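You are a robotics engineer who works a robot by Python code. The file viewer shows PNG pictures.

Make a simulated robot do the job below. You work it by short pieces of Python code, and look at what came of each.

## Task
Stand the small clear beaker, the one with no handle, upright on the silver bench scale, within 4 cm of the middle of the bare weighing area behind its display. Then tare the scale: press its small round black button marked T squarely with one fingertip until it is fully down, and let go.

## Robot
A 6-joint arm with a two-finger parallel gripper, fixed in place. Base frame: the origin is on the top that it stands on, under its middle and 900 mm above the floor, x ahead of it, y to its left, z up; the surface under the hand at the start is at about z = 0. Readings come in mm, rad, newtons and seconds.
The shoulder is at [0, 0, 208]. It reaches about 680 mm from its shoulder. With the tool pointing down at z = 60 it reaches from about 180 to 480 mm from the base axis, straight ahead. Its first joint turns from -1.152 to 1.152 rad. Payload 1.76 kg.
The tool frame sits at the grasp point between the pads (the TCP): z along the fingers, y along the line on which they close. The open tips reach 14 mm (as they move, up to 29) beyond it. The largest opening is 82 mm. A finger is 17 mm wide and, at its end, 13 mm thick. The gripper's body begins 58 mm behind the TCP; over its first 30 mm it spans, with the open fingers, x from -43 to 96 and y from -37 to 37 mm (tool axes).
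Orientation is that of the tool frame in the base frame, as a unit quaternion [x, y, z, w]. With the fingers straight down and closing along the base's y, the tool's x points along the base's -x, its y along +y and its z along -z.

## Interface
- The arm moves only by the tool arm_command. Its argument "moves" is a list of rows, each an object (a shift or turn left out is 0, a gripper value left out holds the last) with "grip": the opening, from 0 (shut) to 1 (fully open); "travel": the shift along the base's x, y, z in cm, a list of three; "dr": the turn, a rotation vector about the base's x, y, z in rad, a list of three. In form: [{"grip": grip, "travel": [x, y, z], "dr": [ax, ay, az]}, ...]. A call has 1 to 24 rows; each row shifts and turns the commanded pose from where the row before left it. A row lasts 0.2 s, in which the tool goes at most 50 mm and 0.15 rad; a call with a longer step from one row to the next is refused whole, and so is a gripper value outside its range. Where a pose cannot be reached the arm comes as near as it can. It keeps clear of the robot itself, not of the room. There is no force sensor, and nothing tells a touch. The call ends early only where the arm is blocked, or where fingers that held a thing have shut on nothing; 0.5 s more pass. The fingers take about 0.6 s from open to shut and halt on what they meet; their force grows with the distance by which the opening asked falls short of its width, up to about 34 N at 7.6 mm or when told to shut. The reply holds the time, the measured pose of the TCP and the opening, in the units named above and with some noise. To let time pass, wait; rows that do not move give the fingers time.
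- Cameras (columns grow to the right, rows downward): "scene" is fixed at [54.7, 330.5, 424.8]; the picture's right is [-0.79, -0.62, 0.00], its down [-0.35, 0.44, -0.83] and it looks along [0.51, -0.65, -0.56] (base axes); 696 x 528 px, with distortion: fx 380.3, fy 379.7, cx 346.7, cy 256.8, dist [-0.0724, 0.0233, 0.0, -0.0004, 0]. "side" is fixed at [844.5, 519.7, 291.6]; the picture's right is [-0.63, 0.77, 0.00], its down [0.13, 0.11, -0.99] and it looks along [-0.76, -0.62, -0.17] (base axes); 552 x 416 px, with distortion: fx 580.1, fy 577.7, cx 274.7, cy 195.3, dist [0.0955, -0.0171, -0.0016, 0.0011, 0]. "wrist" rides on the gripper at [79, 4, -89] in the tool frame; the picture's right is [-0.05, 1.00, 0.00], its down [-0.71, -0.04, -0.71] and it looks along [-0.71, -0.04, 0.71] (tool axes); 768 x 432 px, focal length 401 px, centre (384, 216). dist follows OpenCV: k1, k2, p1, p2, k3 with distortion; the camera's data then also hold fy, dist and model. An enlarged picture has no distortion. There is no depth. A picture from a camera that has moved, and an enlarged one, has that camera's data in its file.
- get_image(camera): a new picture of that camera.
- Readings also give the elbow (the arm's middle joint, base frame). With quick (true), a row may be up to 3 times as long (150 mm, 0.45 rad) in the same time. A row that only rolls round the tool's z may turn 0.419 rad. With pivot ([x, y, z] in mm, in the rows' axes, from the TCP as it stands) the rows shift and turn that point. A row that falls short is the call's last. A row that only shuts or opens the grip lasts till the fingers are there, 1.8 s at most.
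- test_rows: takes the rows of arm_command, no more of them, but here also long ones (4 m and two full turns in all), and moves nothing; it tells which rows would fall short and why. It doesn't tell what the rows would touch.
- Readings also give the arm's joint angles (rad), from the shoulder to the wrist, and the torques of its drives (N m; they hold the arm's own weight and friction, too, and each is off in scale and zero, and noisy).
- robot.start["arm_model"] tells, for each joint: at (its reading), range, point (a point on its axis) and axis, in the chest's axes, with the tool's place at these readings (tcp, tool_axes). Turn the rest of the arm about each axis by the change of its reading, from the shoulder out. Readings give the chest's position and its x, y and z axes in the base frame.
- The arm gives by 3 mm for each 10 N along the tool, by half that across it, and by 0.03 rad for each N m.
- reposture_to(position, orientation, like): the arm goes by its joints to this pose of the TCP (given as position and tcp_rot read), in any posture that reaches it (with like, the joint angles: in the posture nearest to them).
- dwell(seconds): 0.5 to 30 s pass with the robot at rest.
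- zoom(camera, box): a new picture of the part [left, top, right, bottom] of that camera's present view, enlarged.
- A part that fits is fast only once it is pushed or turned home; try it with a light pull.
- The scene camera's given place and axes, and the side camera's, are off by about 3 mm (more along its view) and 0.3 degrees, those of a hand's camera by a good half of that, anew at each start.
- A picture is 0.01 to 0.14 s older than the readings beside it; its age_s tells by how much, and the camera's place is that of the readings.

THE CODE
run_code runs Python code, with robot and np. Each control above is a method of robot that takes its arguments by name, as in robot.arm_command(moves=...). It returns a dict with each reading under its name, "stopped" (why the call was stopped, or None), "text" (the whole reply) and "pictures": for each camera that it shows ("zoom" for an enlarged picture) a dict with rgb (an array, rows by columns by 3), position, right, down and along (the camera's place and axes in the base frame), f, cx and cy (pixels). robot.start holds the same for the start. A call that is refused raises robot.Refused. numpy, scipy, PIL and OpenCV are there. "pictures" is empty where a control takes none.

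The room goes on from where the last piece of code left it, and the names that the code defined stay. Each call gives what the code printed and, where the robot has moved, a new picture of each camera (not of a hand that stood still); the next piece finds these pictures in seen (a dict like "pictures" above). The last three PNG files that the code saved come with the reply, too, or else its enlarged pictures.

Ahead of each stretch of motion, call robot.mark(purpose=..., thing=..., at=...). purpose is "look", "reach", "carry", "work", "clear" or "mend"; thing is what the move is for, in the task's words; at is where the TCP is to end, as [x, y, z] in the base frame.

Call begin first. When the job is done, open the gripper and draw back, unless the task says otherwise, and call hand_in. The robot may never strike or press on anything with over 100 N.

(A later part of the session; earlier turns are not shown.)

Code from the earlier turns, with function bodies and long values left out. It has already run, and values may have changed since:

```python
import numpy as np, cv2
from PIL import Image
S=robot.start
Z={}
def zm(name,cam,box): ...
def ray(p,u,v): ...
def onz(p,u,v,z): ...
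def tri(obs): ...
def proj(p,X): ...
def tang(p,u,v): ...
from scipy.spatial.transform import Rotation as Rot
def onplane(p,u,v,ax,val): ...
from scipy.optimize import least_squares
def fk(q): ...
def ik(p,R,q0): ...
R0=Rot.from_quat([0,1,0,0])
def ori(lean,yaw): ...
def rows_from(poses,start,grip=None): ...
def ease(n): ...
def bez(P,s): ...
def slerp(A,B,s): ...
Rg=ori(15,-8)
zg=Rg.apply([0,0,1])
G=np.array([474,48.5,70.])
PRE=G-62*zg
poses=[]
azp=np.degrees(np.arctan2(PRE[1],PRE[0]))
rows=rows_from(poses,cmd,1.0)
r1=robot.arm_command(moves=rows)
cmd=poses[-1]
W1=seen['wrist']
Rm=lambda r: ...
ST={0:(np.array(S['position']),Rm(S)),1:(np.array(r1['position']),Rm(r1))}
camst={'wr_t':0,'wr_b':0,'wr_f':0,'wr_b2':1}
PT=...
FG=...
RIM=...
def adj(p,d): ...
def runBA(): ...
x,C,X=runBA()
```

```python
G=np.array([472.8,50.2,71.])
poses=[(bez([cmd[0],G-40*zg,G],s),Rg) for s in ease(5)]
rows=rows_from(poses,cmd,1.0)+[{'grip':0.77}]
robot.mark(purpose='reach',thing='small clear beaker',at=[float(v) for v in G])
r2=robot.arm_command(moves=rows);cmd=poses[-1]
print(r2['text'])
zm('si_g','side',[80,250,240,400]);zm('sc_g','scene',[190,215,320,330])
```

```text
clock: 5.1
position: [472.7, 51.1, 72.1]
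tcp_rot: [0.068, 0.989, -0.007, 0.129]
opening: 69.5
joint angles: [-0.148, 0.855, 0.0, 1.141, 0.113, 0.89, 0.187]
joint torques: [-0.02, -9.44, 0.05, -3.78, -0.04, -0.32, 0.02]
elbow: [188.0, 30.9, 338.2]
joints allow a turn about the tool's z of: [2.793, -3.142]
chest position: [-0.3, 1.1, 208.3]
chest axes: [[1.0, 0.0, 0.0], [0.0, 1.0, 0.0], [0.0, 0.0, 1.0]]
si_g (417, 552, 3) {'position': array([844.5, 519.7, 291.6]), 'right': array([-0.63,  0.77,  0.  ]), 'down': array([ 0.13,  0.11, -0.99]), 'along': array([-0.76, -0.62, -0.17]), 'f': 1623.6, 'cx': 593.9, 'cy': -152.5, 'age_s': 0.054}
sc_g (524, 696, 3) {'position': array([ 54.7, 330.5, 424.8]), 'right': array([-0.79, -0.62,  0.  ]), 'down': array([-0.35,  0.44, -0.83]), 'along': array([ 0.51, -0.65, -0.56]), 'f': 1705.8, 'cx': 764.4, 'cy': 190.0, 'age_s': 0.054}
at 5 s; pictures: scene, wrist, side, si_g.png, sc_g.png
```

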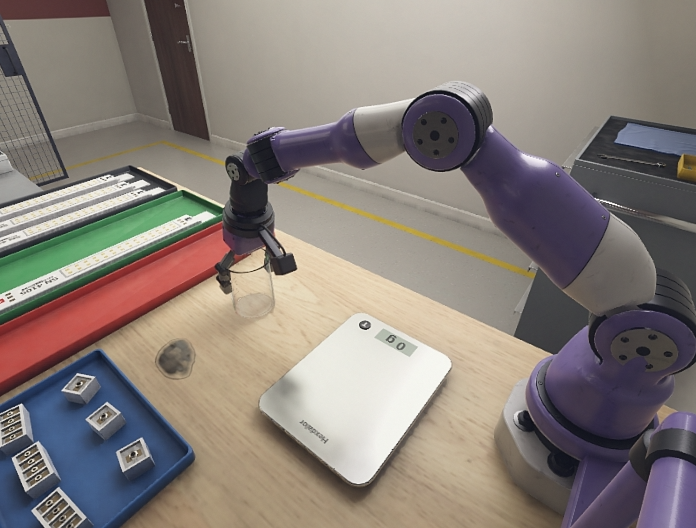

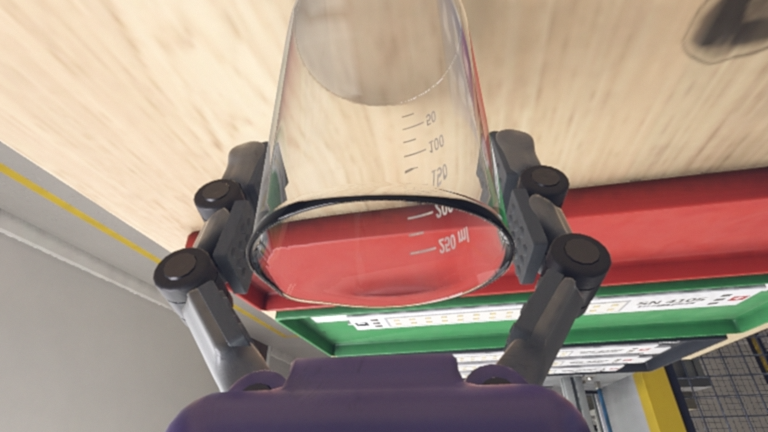

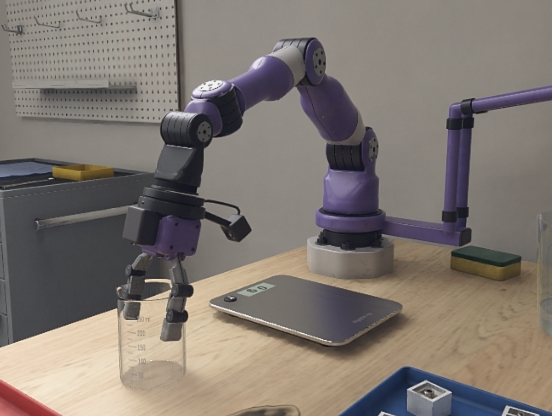

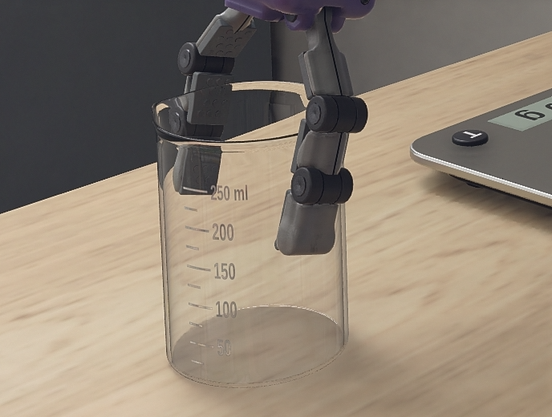

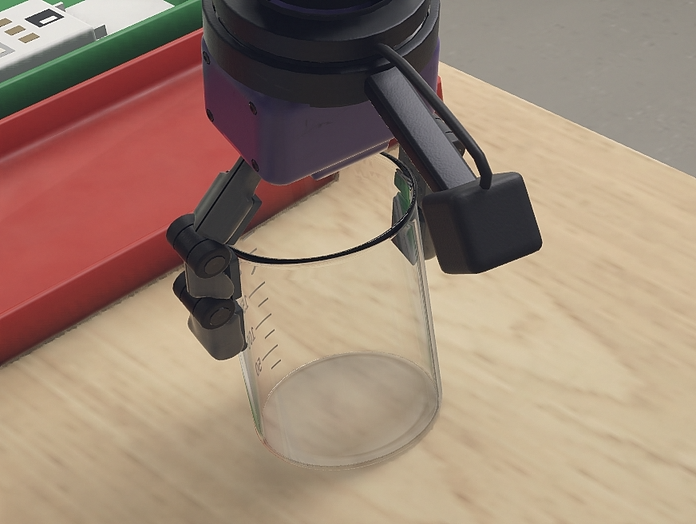

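```python
W2=seen['wrist']
Rp=ori(15,8); PL=np.array([236,88,71+18.]); HV=PL+[0,0,12]
poses=[(bez([G,G+[-3,0,85],[245,86,165],HV],s),slerp(Rg,Rp,s)) for s in ease(14)]
q=np.array(r2['joint angles'])
for p,R in poses:
    q=ik(p,R,q);print(p,q)
rows=rows_from(poses,cmd)
t=robot.test_rows(moves=rows)['text'];print(t,max(np.linalg.norm(r['travel']) for r in rows))
if 'every row' in t:
    robot.mark(purpose='carry',thing='small clear beaker',at=[float(v) for v in PL])
    r3=robot.arm_command(moves=rows);cmd=poses[-1]
    print(r3['text'])
    zm('si_h','side',[245,215,385,330]);zm('sc_h','scene',[280,310,440,450])
```

```text
[472.53  50.22  74.67] [-0.15  0.85 -0.    1.15  0.12  0.89  0.18]
[470.33  50.52  84.43] [-0.15  0.82  0.    1.15  0.11  0.91  0.17]
[463.18  51.58  97.94] [-0.15  0.76  0.    1.2   0.11  0.92  0.16]
[448.27  53.88 112.62] [-0.16  0.67  0.    1.29  0.1   0.92  0.15]
[424.46  57.6  126.04] [-0.17  0.55  0.    1.44  0.1   0.9   0.15]
[392.86  62.59 136.23] [-0.2   0.4   0.    1.62  0.09  0.86  0.15]
[356.65  68.35 141.88] [-0.23  0.25  0.    1.8   0.09  0.83  0.16]
[320.23  74.17 142.46] [-0.28  0.12  0.    1.98  0.09  0.79  0.18]
[288.06  79.36 138.29] [-0.33  0.    0.    2.13  0.1   0.75  0.2 ]
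[263.39  83.37 130.43] [-0.38 -0.07  0.    2.25  0.1   0.71  0.22]
[247.49  85.99 120.61] [-0.41 -0.11  0.    2.33  0.1   0.67  0.23]
[239.41  87.37 110.96] [-0.43 -0.11  0.    2.38  0.1   0.62  0.24]
[236.53  87.89 103.75] [-0.43 -0.1   0.    2.4   0.09  0.59  0.24]
[236.  88. 101.] [-0.43 -0.09  0.    2.41  0.09  0.57  0.24]
every row is in reach 3.7098268378209136
clock: 8.3
position: [235.3, 88.1, 100.5]
tcp_rot: [-0.071, 0.989, 0.008, 0.131]
opening: 69.5
joint angles: [-0.44, -0.096, 0.0, 2.414, 0.094, 0.569, 0.236]
joint torques: [0.36, -4.06, -0.03, -4.35, 0.01, -0.48, -0.05]
elbow: [2.4, -1.4, 439.3]
joints allow a turn about the tool's z of: [2.618, -3.142]
chest position: [-0.3, 1.1, 208.3]
chest axes: [[1.0, 0.0, 0.0], [0.0, 1.0, 0.0], [0.0, 0.0, 1.0]]
si_h (417, 552, 3) {'position': array([844.5, 519.7, 291.6]), 'right': array([-0.63,  0.77,  0.  ]), 'down': array([ 0.13,  0.11, -0.99]), 'along': array([-0.76, -0.62, -0.17]), 'f': 2105.5, 'cx': 130.4, 'cy': -71.8, 'age_s': 0.073}
sc_h (524, 696, 3) {'position': array([ 54.7, 330.5, 424.8]), 'right': array([-0.79, -0.62,  0.  ]), 'down': array([-0.35,  0.44, -0.83]), 'along': array([ 0.51, -0.65, -0.56]), 'f': 1378.4, 'cx': 298.1, 'cy': -193.4, 'age_s': 0.04}
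at 8 s; pictures: scene, wrist, side, si_h.png, sc_h.png
```

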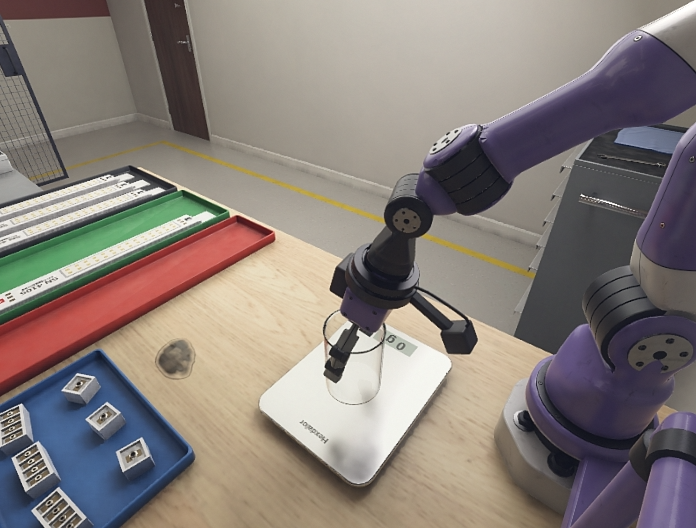

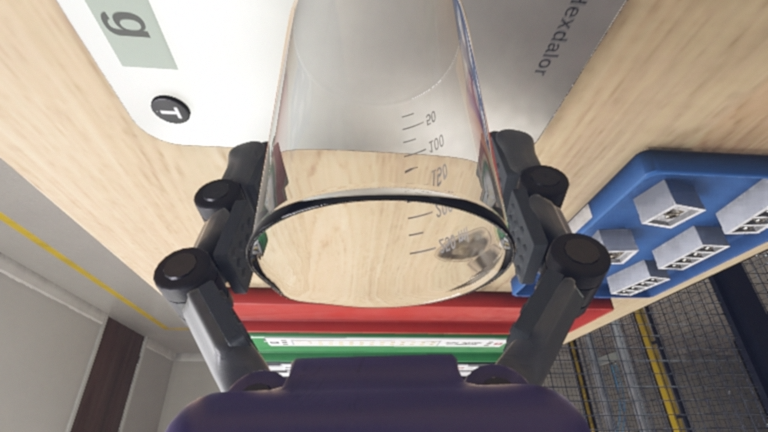

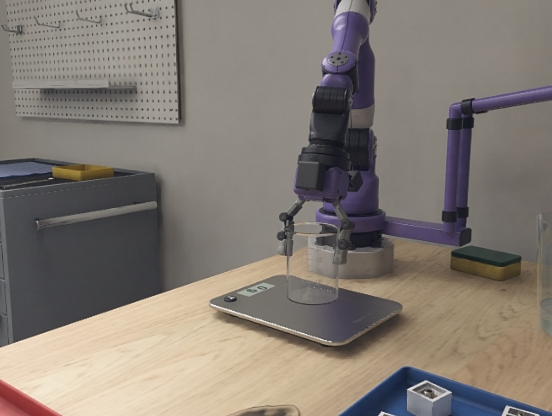

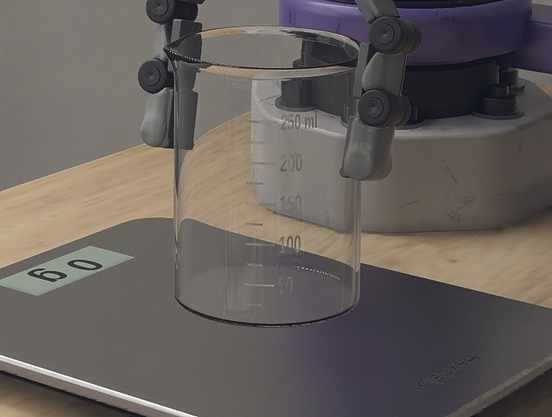

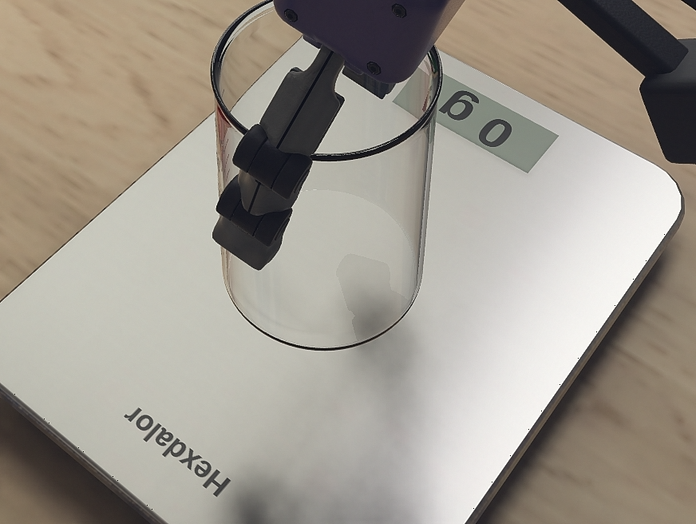

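```python
zm('wr_t3','wrist',[70,0,250,150])
poses=[(HV+(PL+[0,0,0.3]-HV)*s,Rp) for s in ease(4)]
robot.mark(purpose='carry',thing='small clear beaker',at=[float(v) for v in PL])
r4=robot.arm_command(moves=rows_from(poses,cmd));cmd=poses[-1]
print(r4['text'])
zm('si_p','side',[225,215,385,330]);zm('sc_p','scene',[280,310,440,450])
```

```text
wr_t3 (432, 768, 3) {'position': array([134.5,  79.9, 165.9]), 'right': array([-0.09,  1.  ,  0.01]), 'down': array([0.5 , 0.04, 0.87]), 'along': array([ 0.86,  0.08, -0.5 ]), 'f': 1153.8, 'cx': 1029.1, 'cy': 622.1, 'age_s': 0.05}
clock: 9.3
position: [235.8, 88.4, 89.7]
tcp_rot: [-0.071, 0.989, 0.008, 0.131]
opening: 69.5
joint angles: [-0.436, -0.058, 0.0, 2.428, 0.087, 0.517, 0.241]
joint torques: [0.2, -2.93, -0.17, -3.59, -0.1, -0.18, -0.06]
elbow: [10.4, 4.5, 436.7]
joints allow a turn about the tool's z of: [2.618, -3.142]
chest position: [-0.3, 1.1, 208.3]
chest axes: [[1.0, 0.0, 0.0], [0.0, 1.0, 0.0], [0.0, 0.0, 1.0]]
si_p (417, 552, 3) {'position': array([844.5, 519.7, 291.6]), 'right': array([-0.63,  0.77,  0.  ]), 'down': array([ 0.13,  0.11, -0.99]), 'along': array([-0.76, -0.62, -0.17]), 'f': 2007.2, 'cx': 171.8, 'cy': -58.7, 'age_s': 0.058}
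sc_p (524, 696, 3) {'position': array([ 54.7, 330.5, 424.8]), 'right': array([-0.79, -0.62,  0.  ]), 'down': array([-0.35,  0.44, -0.83]), 'along': array([ 0.51, -0.65, -0.56]), 'f': 1378.4, 'cx': 298.1, 'cy': -193.4, 'age_s': 0.024}
at 9 s; pictures: scene, wrist, side, wr_t3.png, si_p.png, sc_p.png
```

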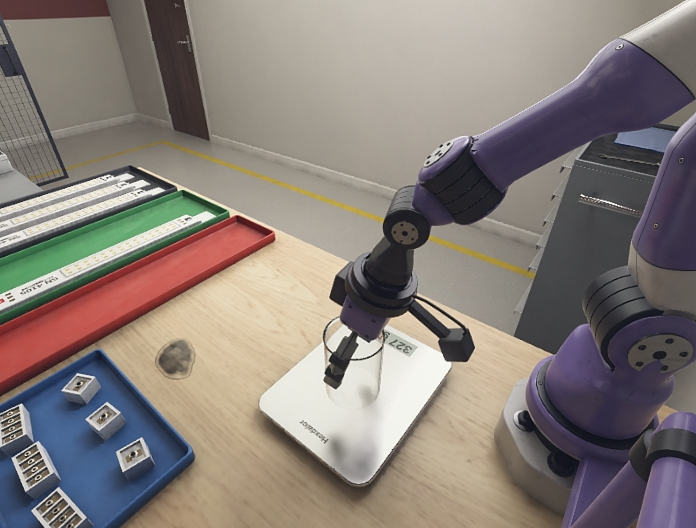

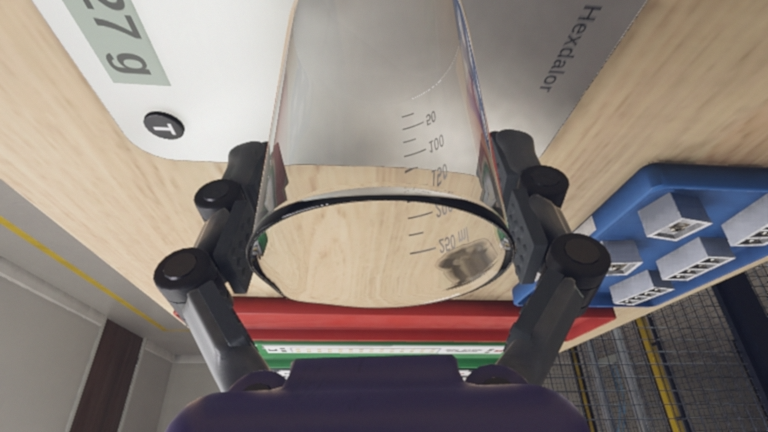

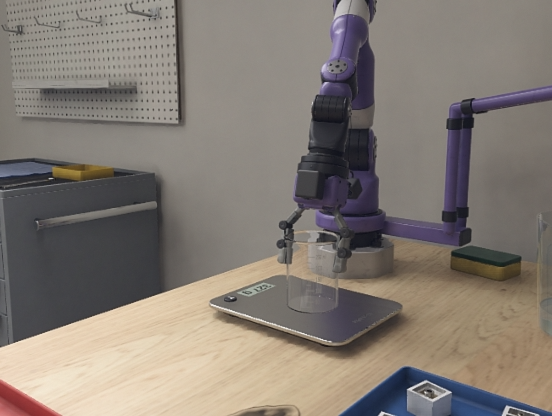

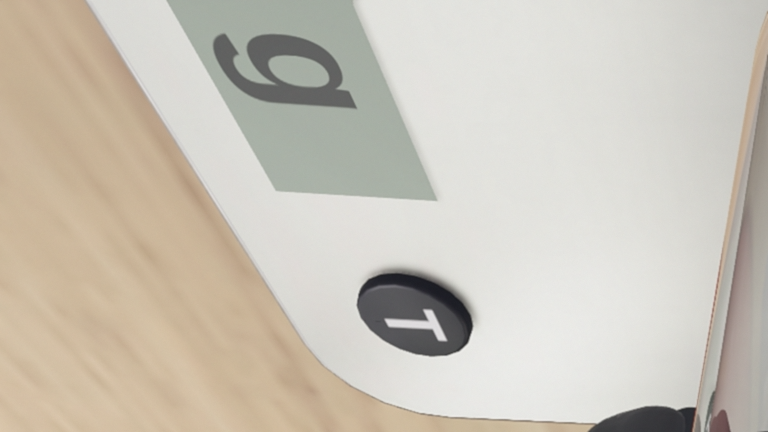

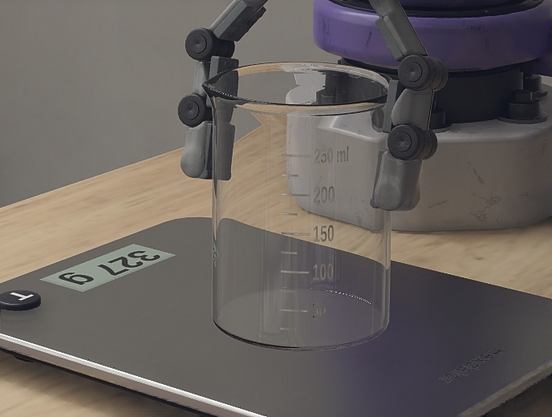

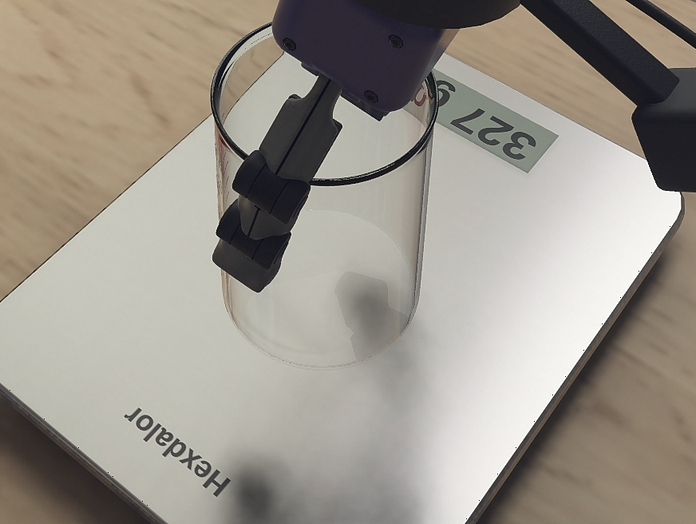

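```python
ST[2]=(np.array(r3['position']),Rm(r3));camst['wr_t3']=2
PT['btn'].append(('wr_t3',413,319));PT['d1'].append(('wr_t3',276,191));PT['d2'].append(('wr_t3',437,201))
x,C,X=runBA()
Rb=ori(0,0);BT=X['btn'];tipy=47.7
HB=np.array([BT[0],BT[1]-tipy,BT[2]+14+12])
P0=cmd[0]
ctrl=[P0,P0+[0,0,75],P0+[0,0,95],[285,-50,185],[HB[0],HB[1],175],[HB[0],HB[1],110],HB]
ss=np.linspace(0,1,400);pp=np.array([bez(ctrl,s) for s in ss]);L=np.r_[0,np.cumsum(np.linalg.norm(np.diff(pp,axis=0),axis=1))]
poses=[]
for e in ease(14):
    s=np.interp(e*L[-1],L,ss);poses.append((bez(ctrl,s),slerp(Rp,Rb,float(np.clip((e-0.08)/0.72,0,1)))))
hp=[[a,sy*b,c_] for a in(-9,0,9) for sy in(-1,1) for b in(41.5,48,55) for c_ in (14,0,-15,-33)]+[[a,sy*61,c_] for a in(-13,13) for sy in(-1,1) for c_ in(-12,-38)]+[[a,b,-58] for a in(-43,0,50,96) for b in(-37,0,37)]
def clr(p,R):
    W=p+R.apply(hp);dr=np.hypot(W[:,0]-236,W[:,1]-88)-36;dz=W[:,2]-113
    return np.min(np.where((dr>0)&(dz>0),np.hypot(dr,dz),np.maximum(dr,dz)))
q=np.array(r4['joint angles'])
for p,R in poses:
    q=ik(p,R,q);print(p,q,round(clr(p,R),1))
rows=rows_from(poses,cmd,1.0)
print(robot.test_rows(moves=rows)['text'],max(np.linalg.norm(r['travel']) for r in rows))
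```

```text
cost 29.840125167615938 189
cams [[-1.89 -0.55 -0.7   1.56  0.24 -3.23]
 [ 0.65 -0.08 -3.88  3.86 -0.4   1.33]
 [-0.55 -0.39  1.24  1.23  1.46  1.79]]
finger [  8.19   7.87  41.92  13.62  -7.28 -13.94 -33.14]
beaker [473.17  50.22  93.23  35.68] [0.9  0.95 0.8  0.35]
dp [ 0.16  0.93 -0.05 -0.34 -0.76  0.1   0.   -0.   -0.  ]
btn [290.37 -11.47  19.04] [0.77 1.01 0.92]
d1 [265.39 -23.23  17.42] [0.79 1.05 0.94]
d2 [265.37   0.54  17.43] [0.78 1.   0.93]
d3 [205.29   0.41  17.43] [0.88 1.08 0.94]
d4 [205.32 -23.42  17.41] [0.89 1.13 0.94]
m250 [508.05  54.03  74.29] [0.85 0.88 0.77]
[236.   88.   93.8] [-0.43 -0.07  0.    2.42  0.09  0.54  0.24] 5.5
[236.06  87.83 106.39] [-0.43 -0.11  0.    2.4   0.09  0.6   0.23] 5.3
[236.71  86.01 125.62] [-0.42 -0.16  0.    2.35  0.09  0.71  0.22] 3.6
[239.99  76.84 148.1 ] [-0.37 -0.19  0.    2.27  0.08  0.84  0.19] 19.6
[247.84  55.01 164.59] [-0.24 -0.19  0.    2.19  0.04  0.95  0.11] 36.3
[258.28  26.25 171.52] [-0.1  -0.14  0.    2.12 -0.    1.02  0.02] 43.5
[269.54  -4.46 170.09] [ 0.03 -0.07  0.    2.04 -0.03  1.05 -0.06] 43.2
[280.14 -32.92 158.26] [ 0.13  0.04  0.    1.98 -0.03  1.06 -0.14] 49.3
[287.08 -51.06 134.03] [ 0.18  0.14  0.    1.96 -0.02  1.01 -0.19] 58.3
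[289.6  -57.38 106.15] [ 0.2   0.24  0.    1.96 -0.    0.95 -0.2 ] 57.9
[290.24 -58.89  81.47] [ 0.2   0.3   0.    1.99 -0.    0.86 -0.2 ] 59.3
[290.36 -59.15  62.13] [ 0.2   0.35  0.    2.01 -0.    0.78 -0.2 ] 59.6
[290.37 -59.17  49.54] [ 0.2   0.39  0.    2.02 -0.    0.74 -0.2 ] 59.6
[290.37 -59.17  45.04] [ 0.2   0.4   0.    2.02 -0.    0.72 -0.2 ] 59.6
every row is in reach 3.274261074468358
at 9 s; pictures: scene, wrist, side
```

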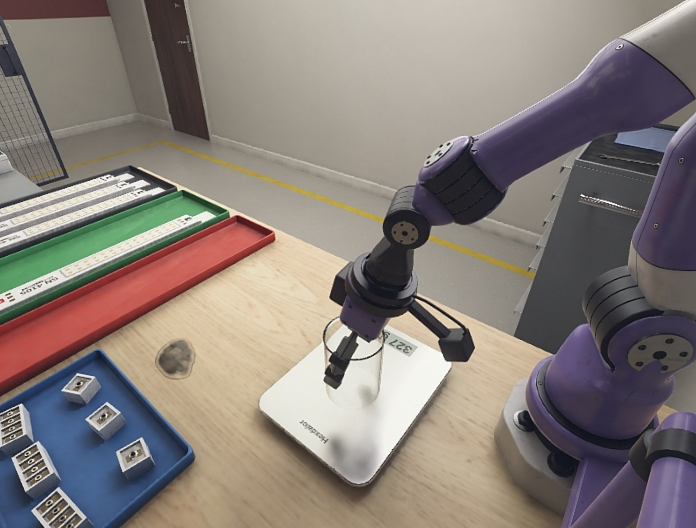

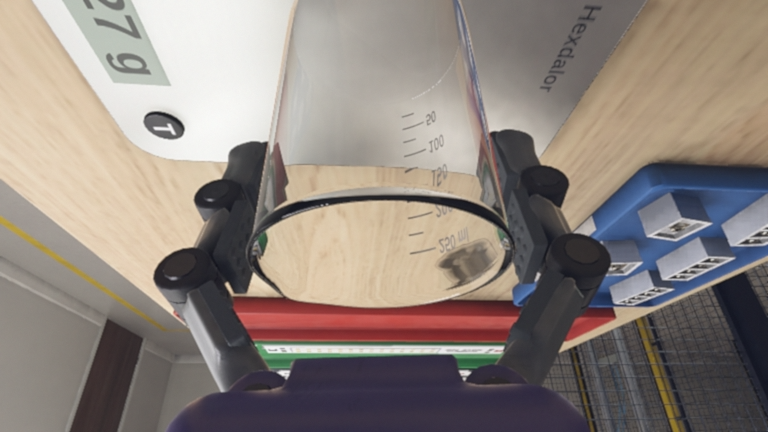

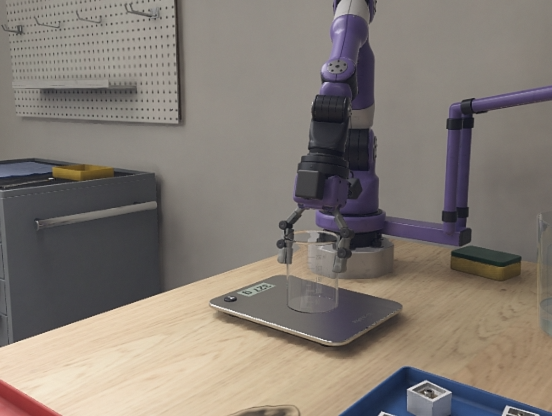

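```python
P1=P0+[0,0,30]
ctrl=[P1,P1+[0,0,45],P1+[0,0,55],[285,-50,175],[HB[0],HB[1],165],[HB[0],HB[1],110],HB]
pp=np.array([P0]+[bez(ctrl,s) for s in ss]);L=np.r_[0,np.cumsum(np.linalg.norm(np.diff(pp,axis=0),axis=1))]
poses=[(np.array([np.interp(e*L[-1],L,pp[:,i]) for i in range(3)]),slerp(Rp,Rb,float(np.clip((e-0.12)/0.7,0,1)))) for e in ease(14)]
cl=[round(float(clr(p,R)),1) for p,R in poses];print(cl)
assert min(cl)>4.5
robot.mark(purpose='clear',thing='small clear beaker',at=[float(v) for v in P0])
ro=robot.arm_command(moves=[{'grip':1.0}]);print(ro['opening'],ro['stopped'])
assert ro['opening']>80
robot.mark(purpose='reach',thing='small round black button marked T',at=[float(v) for v in HB])
r5=robot.arm_command(moves=rows_from(poses,cmd,1.0));cmd=poses[-1]
print(r5['text'])
zm('si_t5','side',[185,250,277,320]);zm('sc_t5','scene',[315,275,431,362]);zm('wr_t5','wrist',[440,70,640,200])
```

```text
[5.5, 5.5, 5.6, 19.9, 33.6, 37.8, 36.1, 43.1, 56.4, 57.5, 59.3, 59.6, 59.6, 59.6]
82.0 None
clock: 13.3
position: [290.8, -58.8, 44.3]
tcp_rot: [-0.001, 1.0, -0.002, 0.001]
opening: 82.0
joint angles: [0.199, 0.401, 0.0, 2.023, 0.002, 0.714, -0.202]
joint torques: [-0.06, -7.31, -0.04, -3.27, 0.01, -0.06, -0.01]
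elbow: [111.3, -23.5, 408.3]
joints allow a turn about the tool's z of: [3.142, -2.793]
chest position: [-0.3, 1.1, 208.3]
chest axes: [[1.0, 0.0, 0.0], [0.0, 1.0, 0.0], [0.0, 0.0, 1.0]]
si_t5 (417, 552, 3) {'position': array([844.5, 519.7, 291.6]), 'right': array([-0.63,  0.77,  0.  ]), 'down': array([ 0.13,  0.11, -0.99]), 'along': array([-0.76, -0.62, -0.17]), 'f': 3456.8, 'cx': 535.9, 'cy': -326.7, 'age_s': 0.061}
sc_t5 (524, 696, 3) {'position': array([ 54.7, 330.5, 424.8]), 'right': array([-0.79, -0.62,  0.  ]), 'down': array([-0.35,  0.44, -0.83]), 'along': array([ 0.51, -0.65, -0.56]), 'f': 2261.8, 'cx': 189.5, 'cy': -108.8, 'age_s': 0.027}
wr_t5 (432, 768, 3) {'position': array([209.2, -53.6, 134.3]), 'right': array([0.05, 1.  , 0.  ]), 'down': array([ 0.7 , -0.04,  0.71]), 'along': array([ 0.71, -0.03, -0.71]), 'f': 1331.3, 'cx': -134.4, 'cy': 485.2, 'age_s': 0.038}
at 13 s; pictures: scene, wrist, side, si_t5.png, sc_t5.png, wr_t5.png
```

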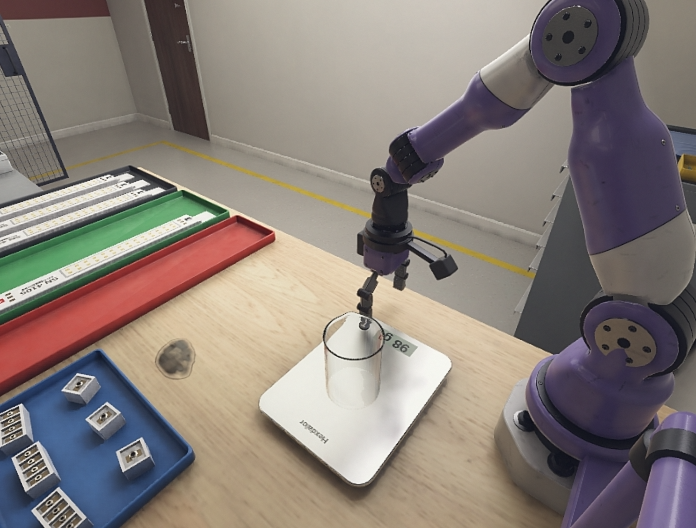

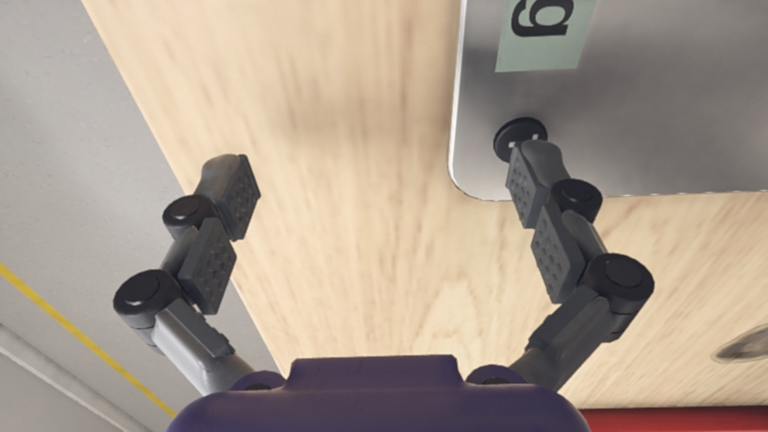

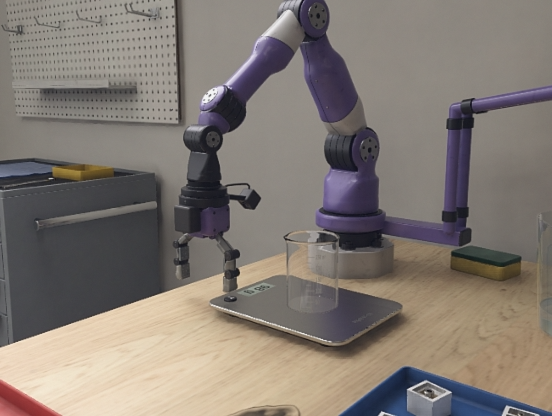

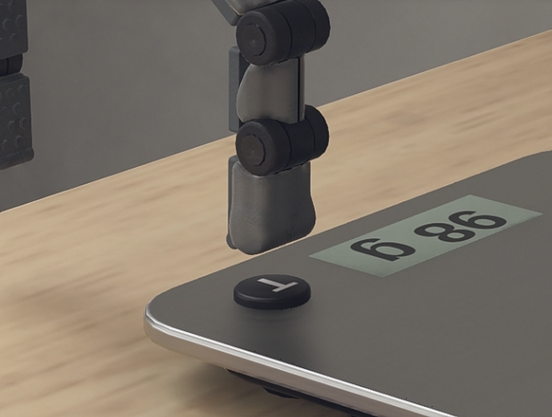

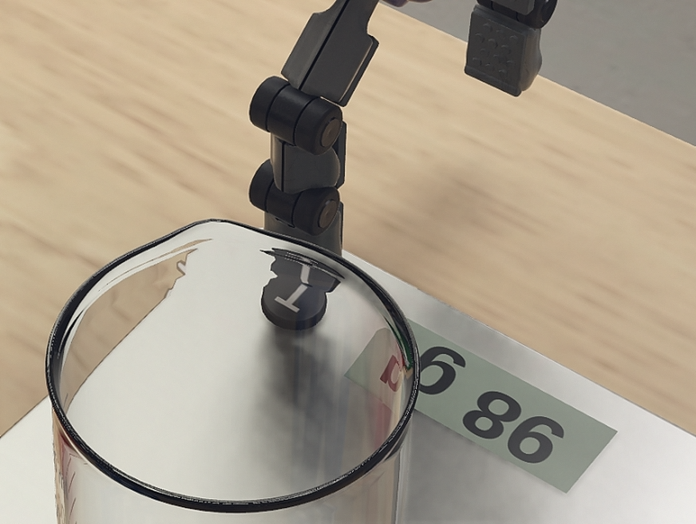

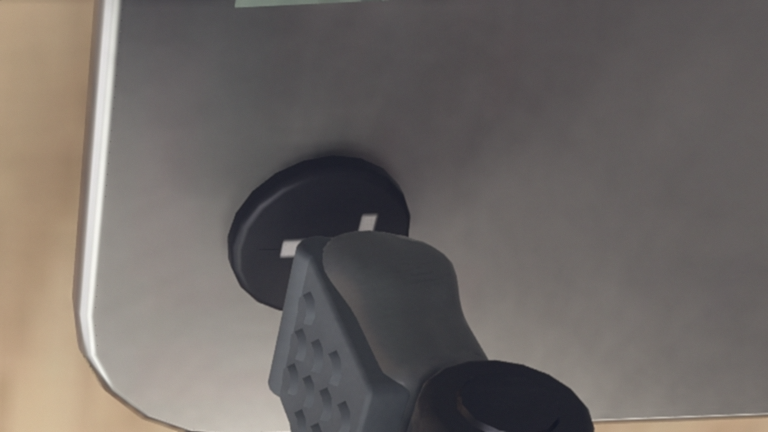

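```python
cw=adj(Z['wr_t5'],x[12:18]);cs=adj(Z['si_t5'],x[6:12])
print('btn',tri([(cw,320,240),(cs,272,287)]),onz(cw,320,240,19.5))
tp=np.array(r5['position'])+Rm(r5).apply([0,47.7,14]);print('tip',tp,proj(cs,tp),proj(cw,tp))
for a in([8.2,41.9,13.6],[-8.2,41.9,13.6],[8.2,54,10],[-8.2,54,10]):
    P=np.array(r5['position'])+Rm(r5).apply(a);print(a,proj(cs,P),proj(cw,P))
```

```text
btn (array([290.82, -11.29,  19.22]), [0.01, 0.01]) [290.63 -11.4   19.5 ]
tip [290.73 -11.16  30.11] [[272.05 242.14]] [[348.92 304.4 ]]
[8.2, 41.9, 13.6] [[278.13 226.49]] [[304.65 238.57]]
[-8.2, 41.9, 13.6] [[229.28 244.2 ]] [[275.29 374.72]]
[8.2, 54, 10] [[315.98 222.38]] [[449.99 255.16]]
[-8.2, 54, 10] [[267.23 240.21]] [[407.17 392.89]]
at 13 s; pictures: none, as the robot has not moved
```

```python
poses=[(HB-[0,0,d],Rb) for d in (3.5,8,11.5,14,15.8)]
robot.mark(purpose='work',thing='small round black button marked T',at=[float(v) for v in poses[-1][0]])
r6=robot.arm_command(moves=rows_from(poses,cmd));cmd=poses[-1]
print(r6['text'],cmd[0])
zm('si_t6','side',[185,250,277,320]);zm('sc_t6','scene',[315,275,431,362]);zm('wr_t6','wrist',[440,70,640,200])
```

```text
clock: 14.5
position: [289.9, -57.9, 30.8]
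tcp_rot: [-0.002, 1.0, 0.003, 0.001]
opening: 82.0
joint angles: [0.202, 0.442, 0.0, 2.028, -0.007, 0.67, -0.202]
joint torques: [0.71, -4.45, 0.02, -2.72, 0.43, -0.28, -0.06]
elbow: [116.0, -23.0, 405.8]
joints allow a turn about the tool's z of: [3.142, -2.793]
chest position: [-0.3, 1.1, 208.3]
chest axes: [[1.0, 0.0, 0.0], [0.0, 1.0, 0.0], [0.0, 0.0, 1.0]] [290.37 -59.17  29.24]
si_t6 (417, 552, 3) {'position': array([844.5, 519.7, 291.6]), 'right': array([-0.63,  0.77,  0.  ]), 'down': array([ 0.13,  0.11, -0.99]), 'along': array([-0.76, -0.62, -0.17]), 'f': 3456.8, 'cx': 535.9, 'cy': -326.7, 'age_s': 0.062}
sc_t6 (524, 696, 3) {'position': array([ 54.7, 330.5, 424.8]), 'right': array([-0.79, -0.62,  0.  ]), 'down': array([-0.35,  0.44, -0.83]), 'along': array([ 0.51, -0.65, -0.56]), 'f': 2261.8, 'cx': 189.5, 'cy': -108.8, 'age_s': 0.028}
wr_t6 (432, 768, 3) {'position': array([209.1, -54.5, 120.8]), 'right': array([0.05, 1.  , 0.  ]), 'down': array([ 0.7 , -0.04,  0.71]), 'along': array([ 0.71, -0.03, -0.71]), 'f': 1331.3, 'cx': -134.4, 'cy': 485.2, 'age_s': 0.039}
at 15 s; pictures: scene, wrist, side, si_t6.png, sc_t6.png, wr_t6.png
```

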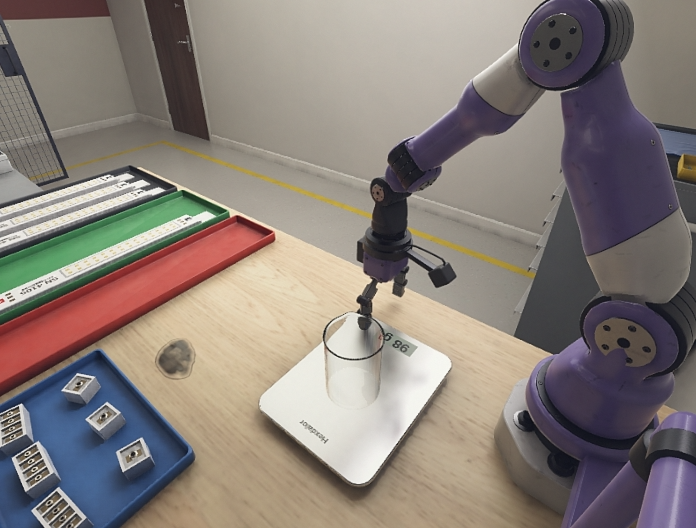

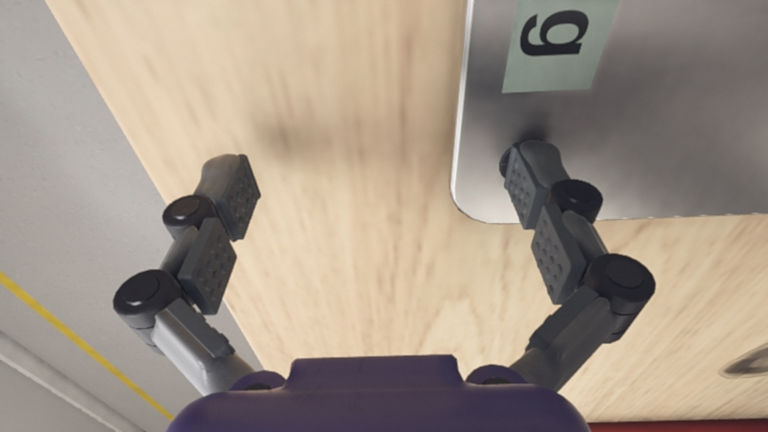

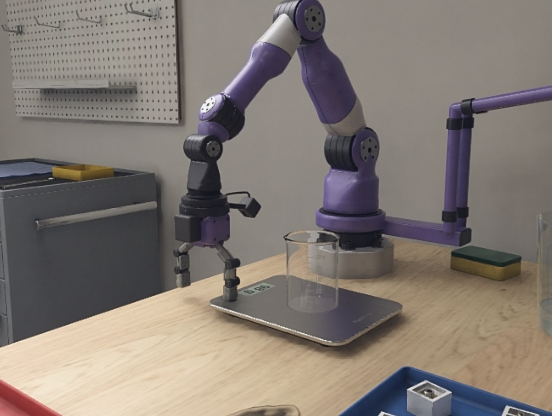

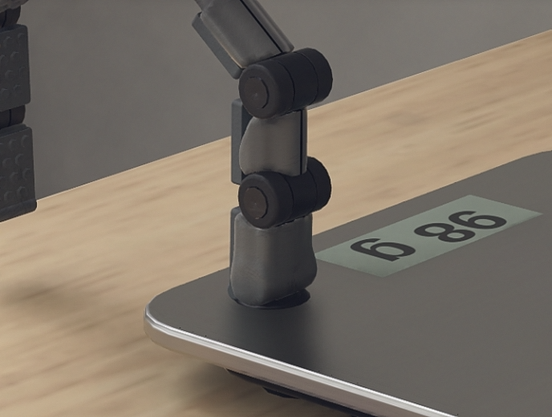

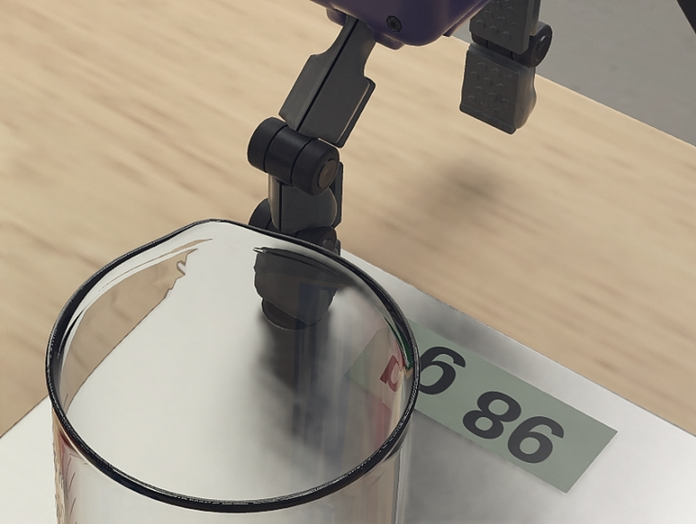

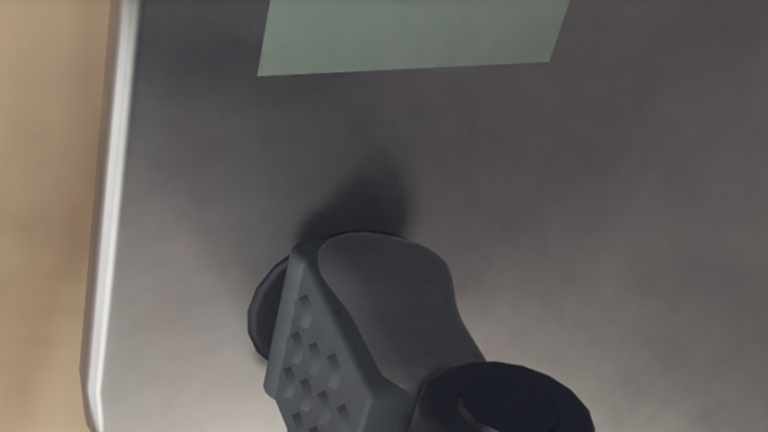

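```python
a=Z['si_t5']['rgb'][255:325,215:330];b=Z['si_t6']['rgb'][255:325,215:330]
im=np.concatenate([a,b],1).astype(float);im=np.clip((im/255)**0.7*400,0,255).astype(np.uint8)
Image.fromarray(cv2.resize(im,None,fx=5,fy=5,interpolation=cv2.INTER_CUBIC)).save('cmp.png')
zm('si_t7','side',[200,260,292,330])
```

```text
si_t7 (417, 552, 3) {'position': array([844.5, 519.7, 291.6]), 'right': array([-0.63,  0.77,  0.  ]), 'down': array([ 0.13,  0.11, -0.99]), 'along': array([-0.76, -0.62, -0.17]), 'f': 3465.2, 'cx': 447.0, 'cy': -387.5, 'age_s': 0.062}
at 15 s; pictures: cmp.png, si_t7.png
```

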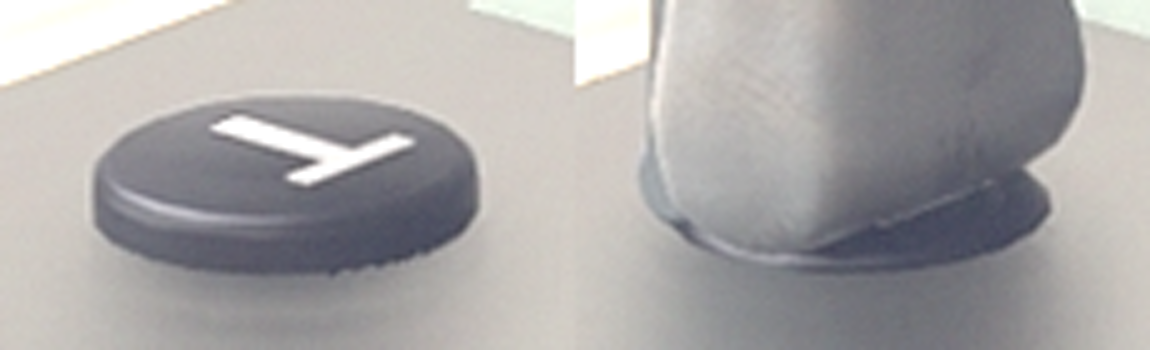

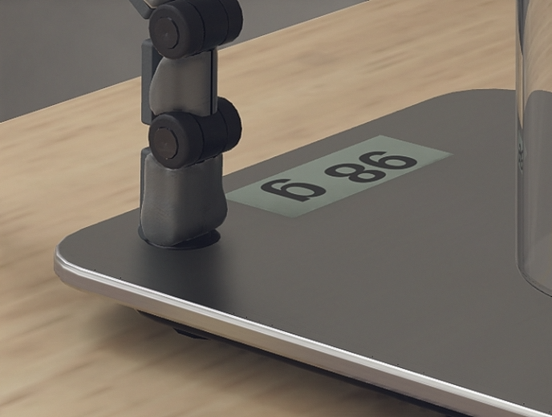

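```python
END=np.array([290.4,-72,160.]);Pq=cmd[0]
poses=[(bez([Pq,Pq+[0,0,70],END],s),Rb) for s in ease(7)]
robot.mark(purpose='clear',thing='small round black button marked T',at=[float(v) for v in END])
r7=robot.arm_command(moves=rows_from(poses,cmd));cmd=poses[-1]
print(r7['text'])
zm('si_e','side',[195,215,415,365]);zm('sc_e','scene',[240,295,470,495])
```

```text
clock: 16.4
position: [290.6, -71.6, 160.2]
tcp_rot: [-0.002, 1.0, -0.001, 0.003]
opening: 82.0
joint angles: [0.241, 0.152, 0.0, 1.831, 0.002, 1.155, -0.244]
joint torques: [-0.2, -5.89, -0.17, -4.99, 0.08, 0.09, -0.04]
elbow: [57.2, -13.3, 433.0]
joints allow a turn about the tool's z of: [3.142, -2.618]
chest position: [-0.3, 1.1, 208.3]
chest axes: [[1.0, 0.0, 0.0], [0.0, 1.0, 0.0], [0.0, 0.0, 1.0]]
si_e (417, 552, 3) {'position': array([844.5, 519.7, 291.6]), 'right': array([-0.63,  0.77,  0.  ]), 'down': array([ 0.13,  0.11, -0.99]), 'along': array([-0.76, -0.62, -0.17]), 'f': 1462.2, 'cx': 200.4, 'cy': -29.6, 'age_s': 0.046}
sc_e (524, 696, 3) {'position': array([ 54.7, 330.5, 424.8]), 'right': array([-0.79, -0.62,  0.  ]), 'down': array([-0.35,  0.44, -0.83]), 'along': array([ 0.51, -0.65, -0.56]), 'f': 956.4, 'cx': 325.8, 'cy': -96.4, 'age_s': 0.046}
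at 16 s; pictures: scene, wrist, side, si_e.png, sc_e.png
```

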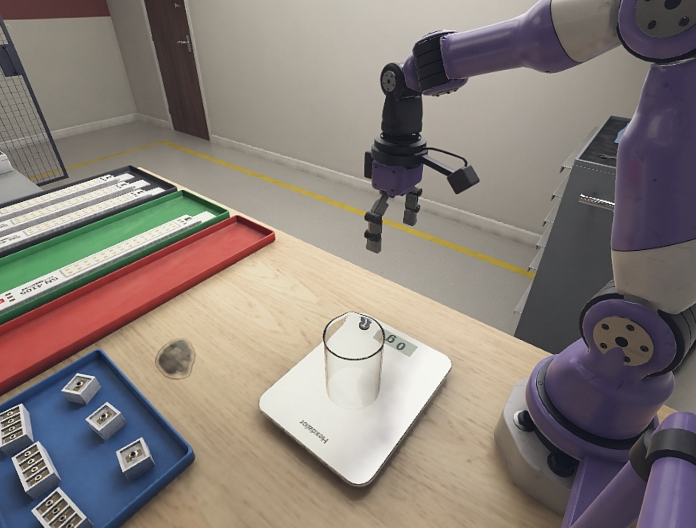

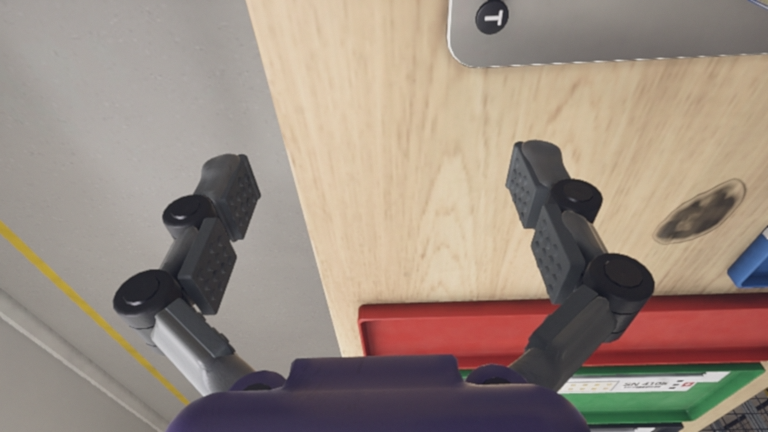

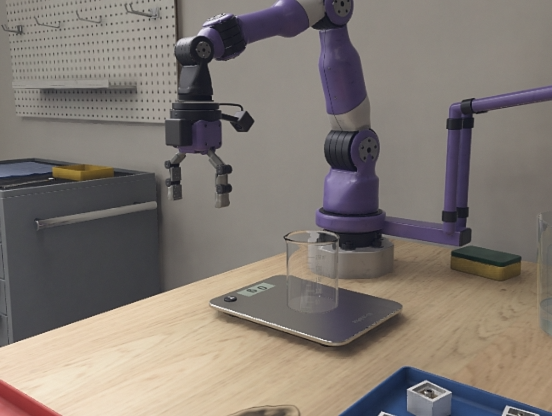

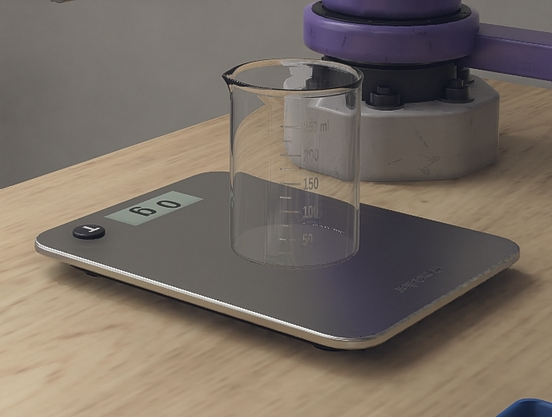

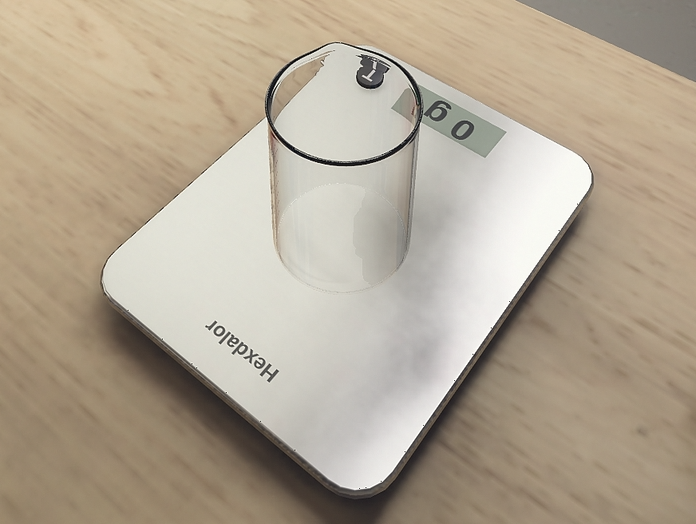

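```python
ce=adj(Z['sc_e'],x[0:6]);se=adj(Z['si_e'],x[6:12])
b,e=tri([(ce,341,238),(se,295,243)]);t,e2=tri([(ce,344,105),(se,296,76)])
mid=np.array([(318+151)/2,(0.5+183)/2]);print(b,e,t,e2,mid,np.linalg.norm(b[:2]-mid))
```

```text
[235.84  89.41  18.58] [1.06, 1.06] [236.34  88.65 110.7 ] [0.36, 0.36] [234.5   91.75] 2.6973810289080626
at 16 s; pictures: none, as the robot has not moved
```

Request:
hand_in()

```text
Handed in.
```

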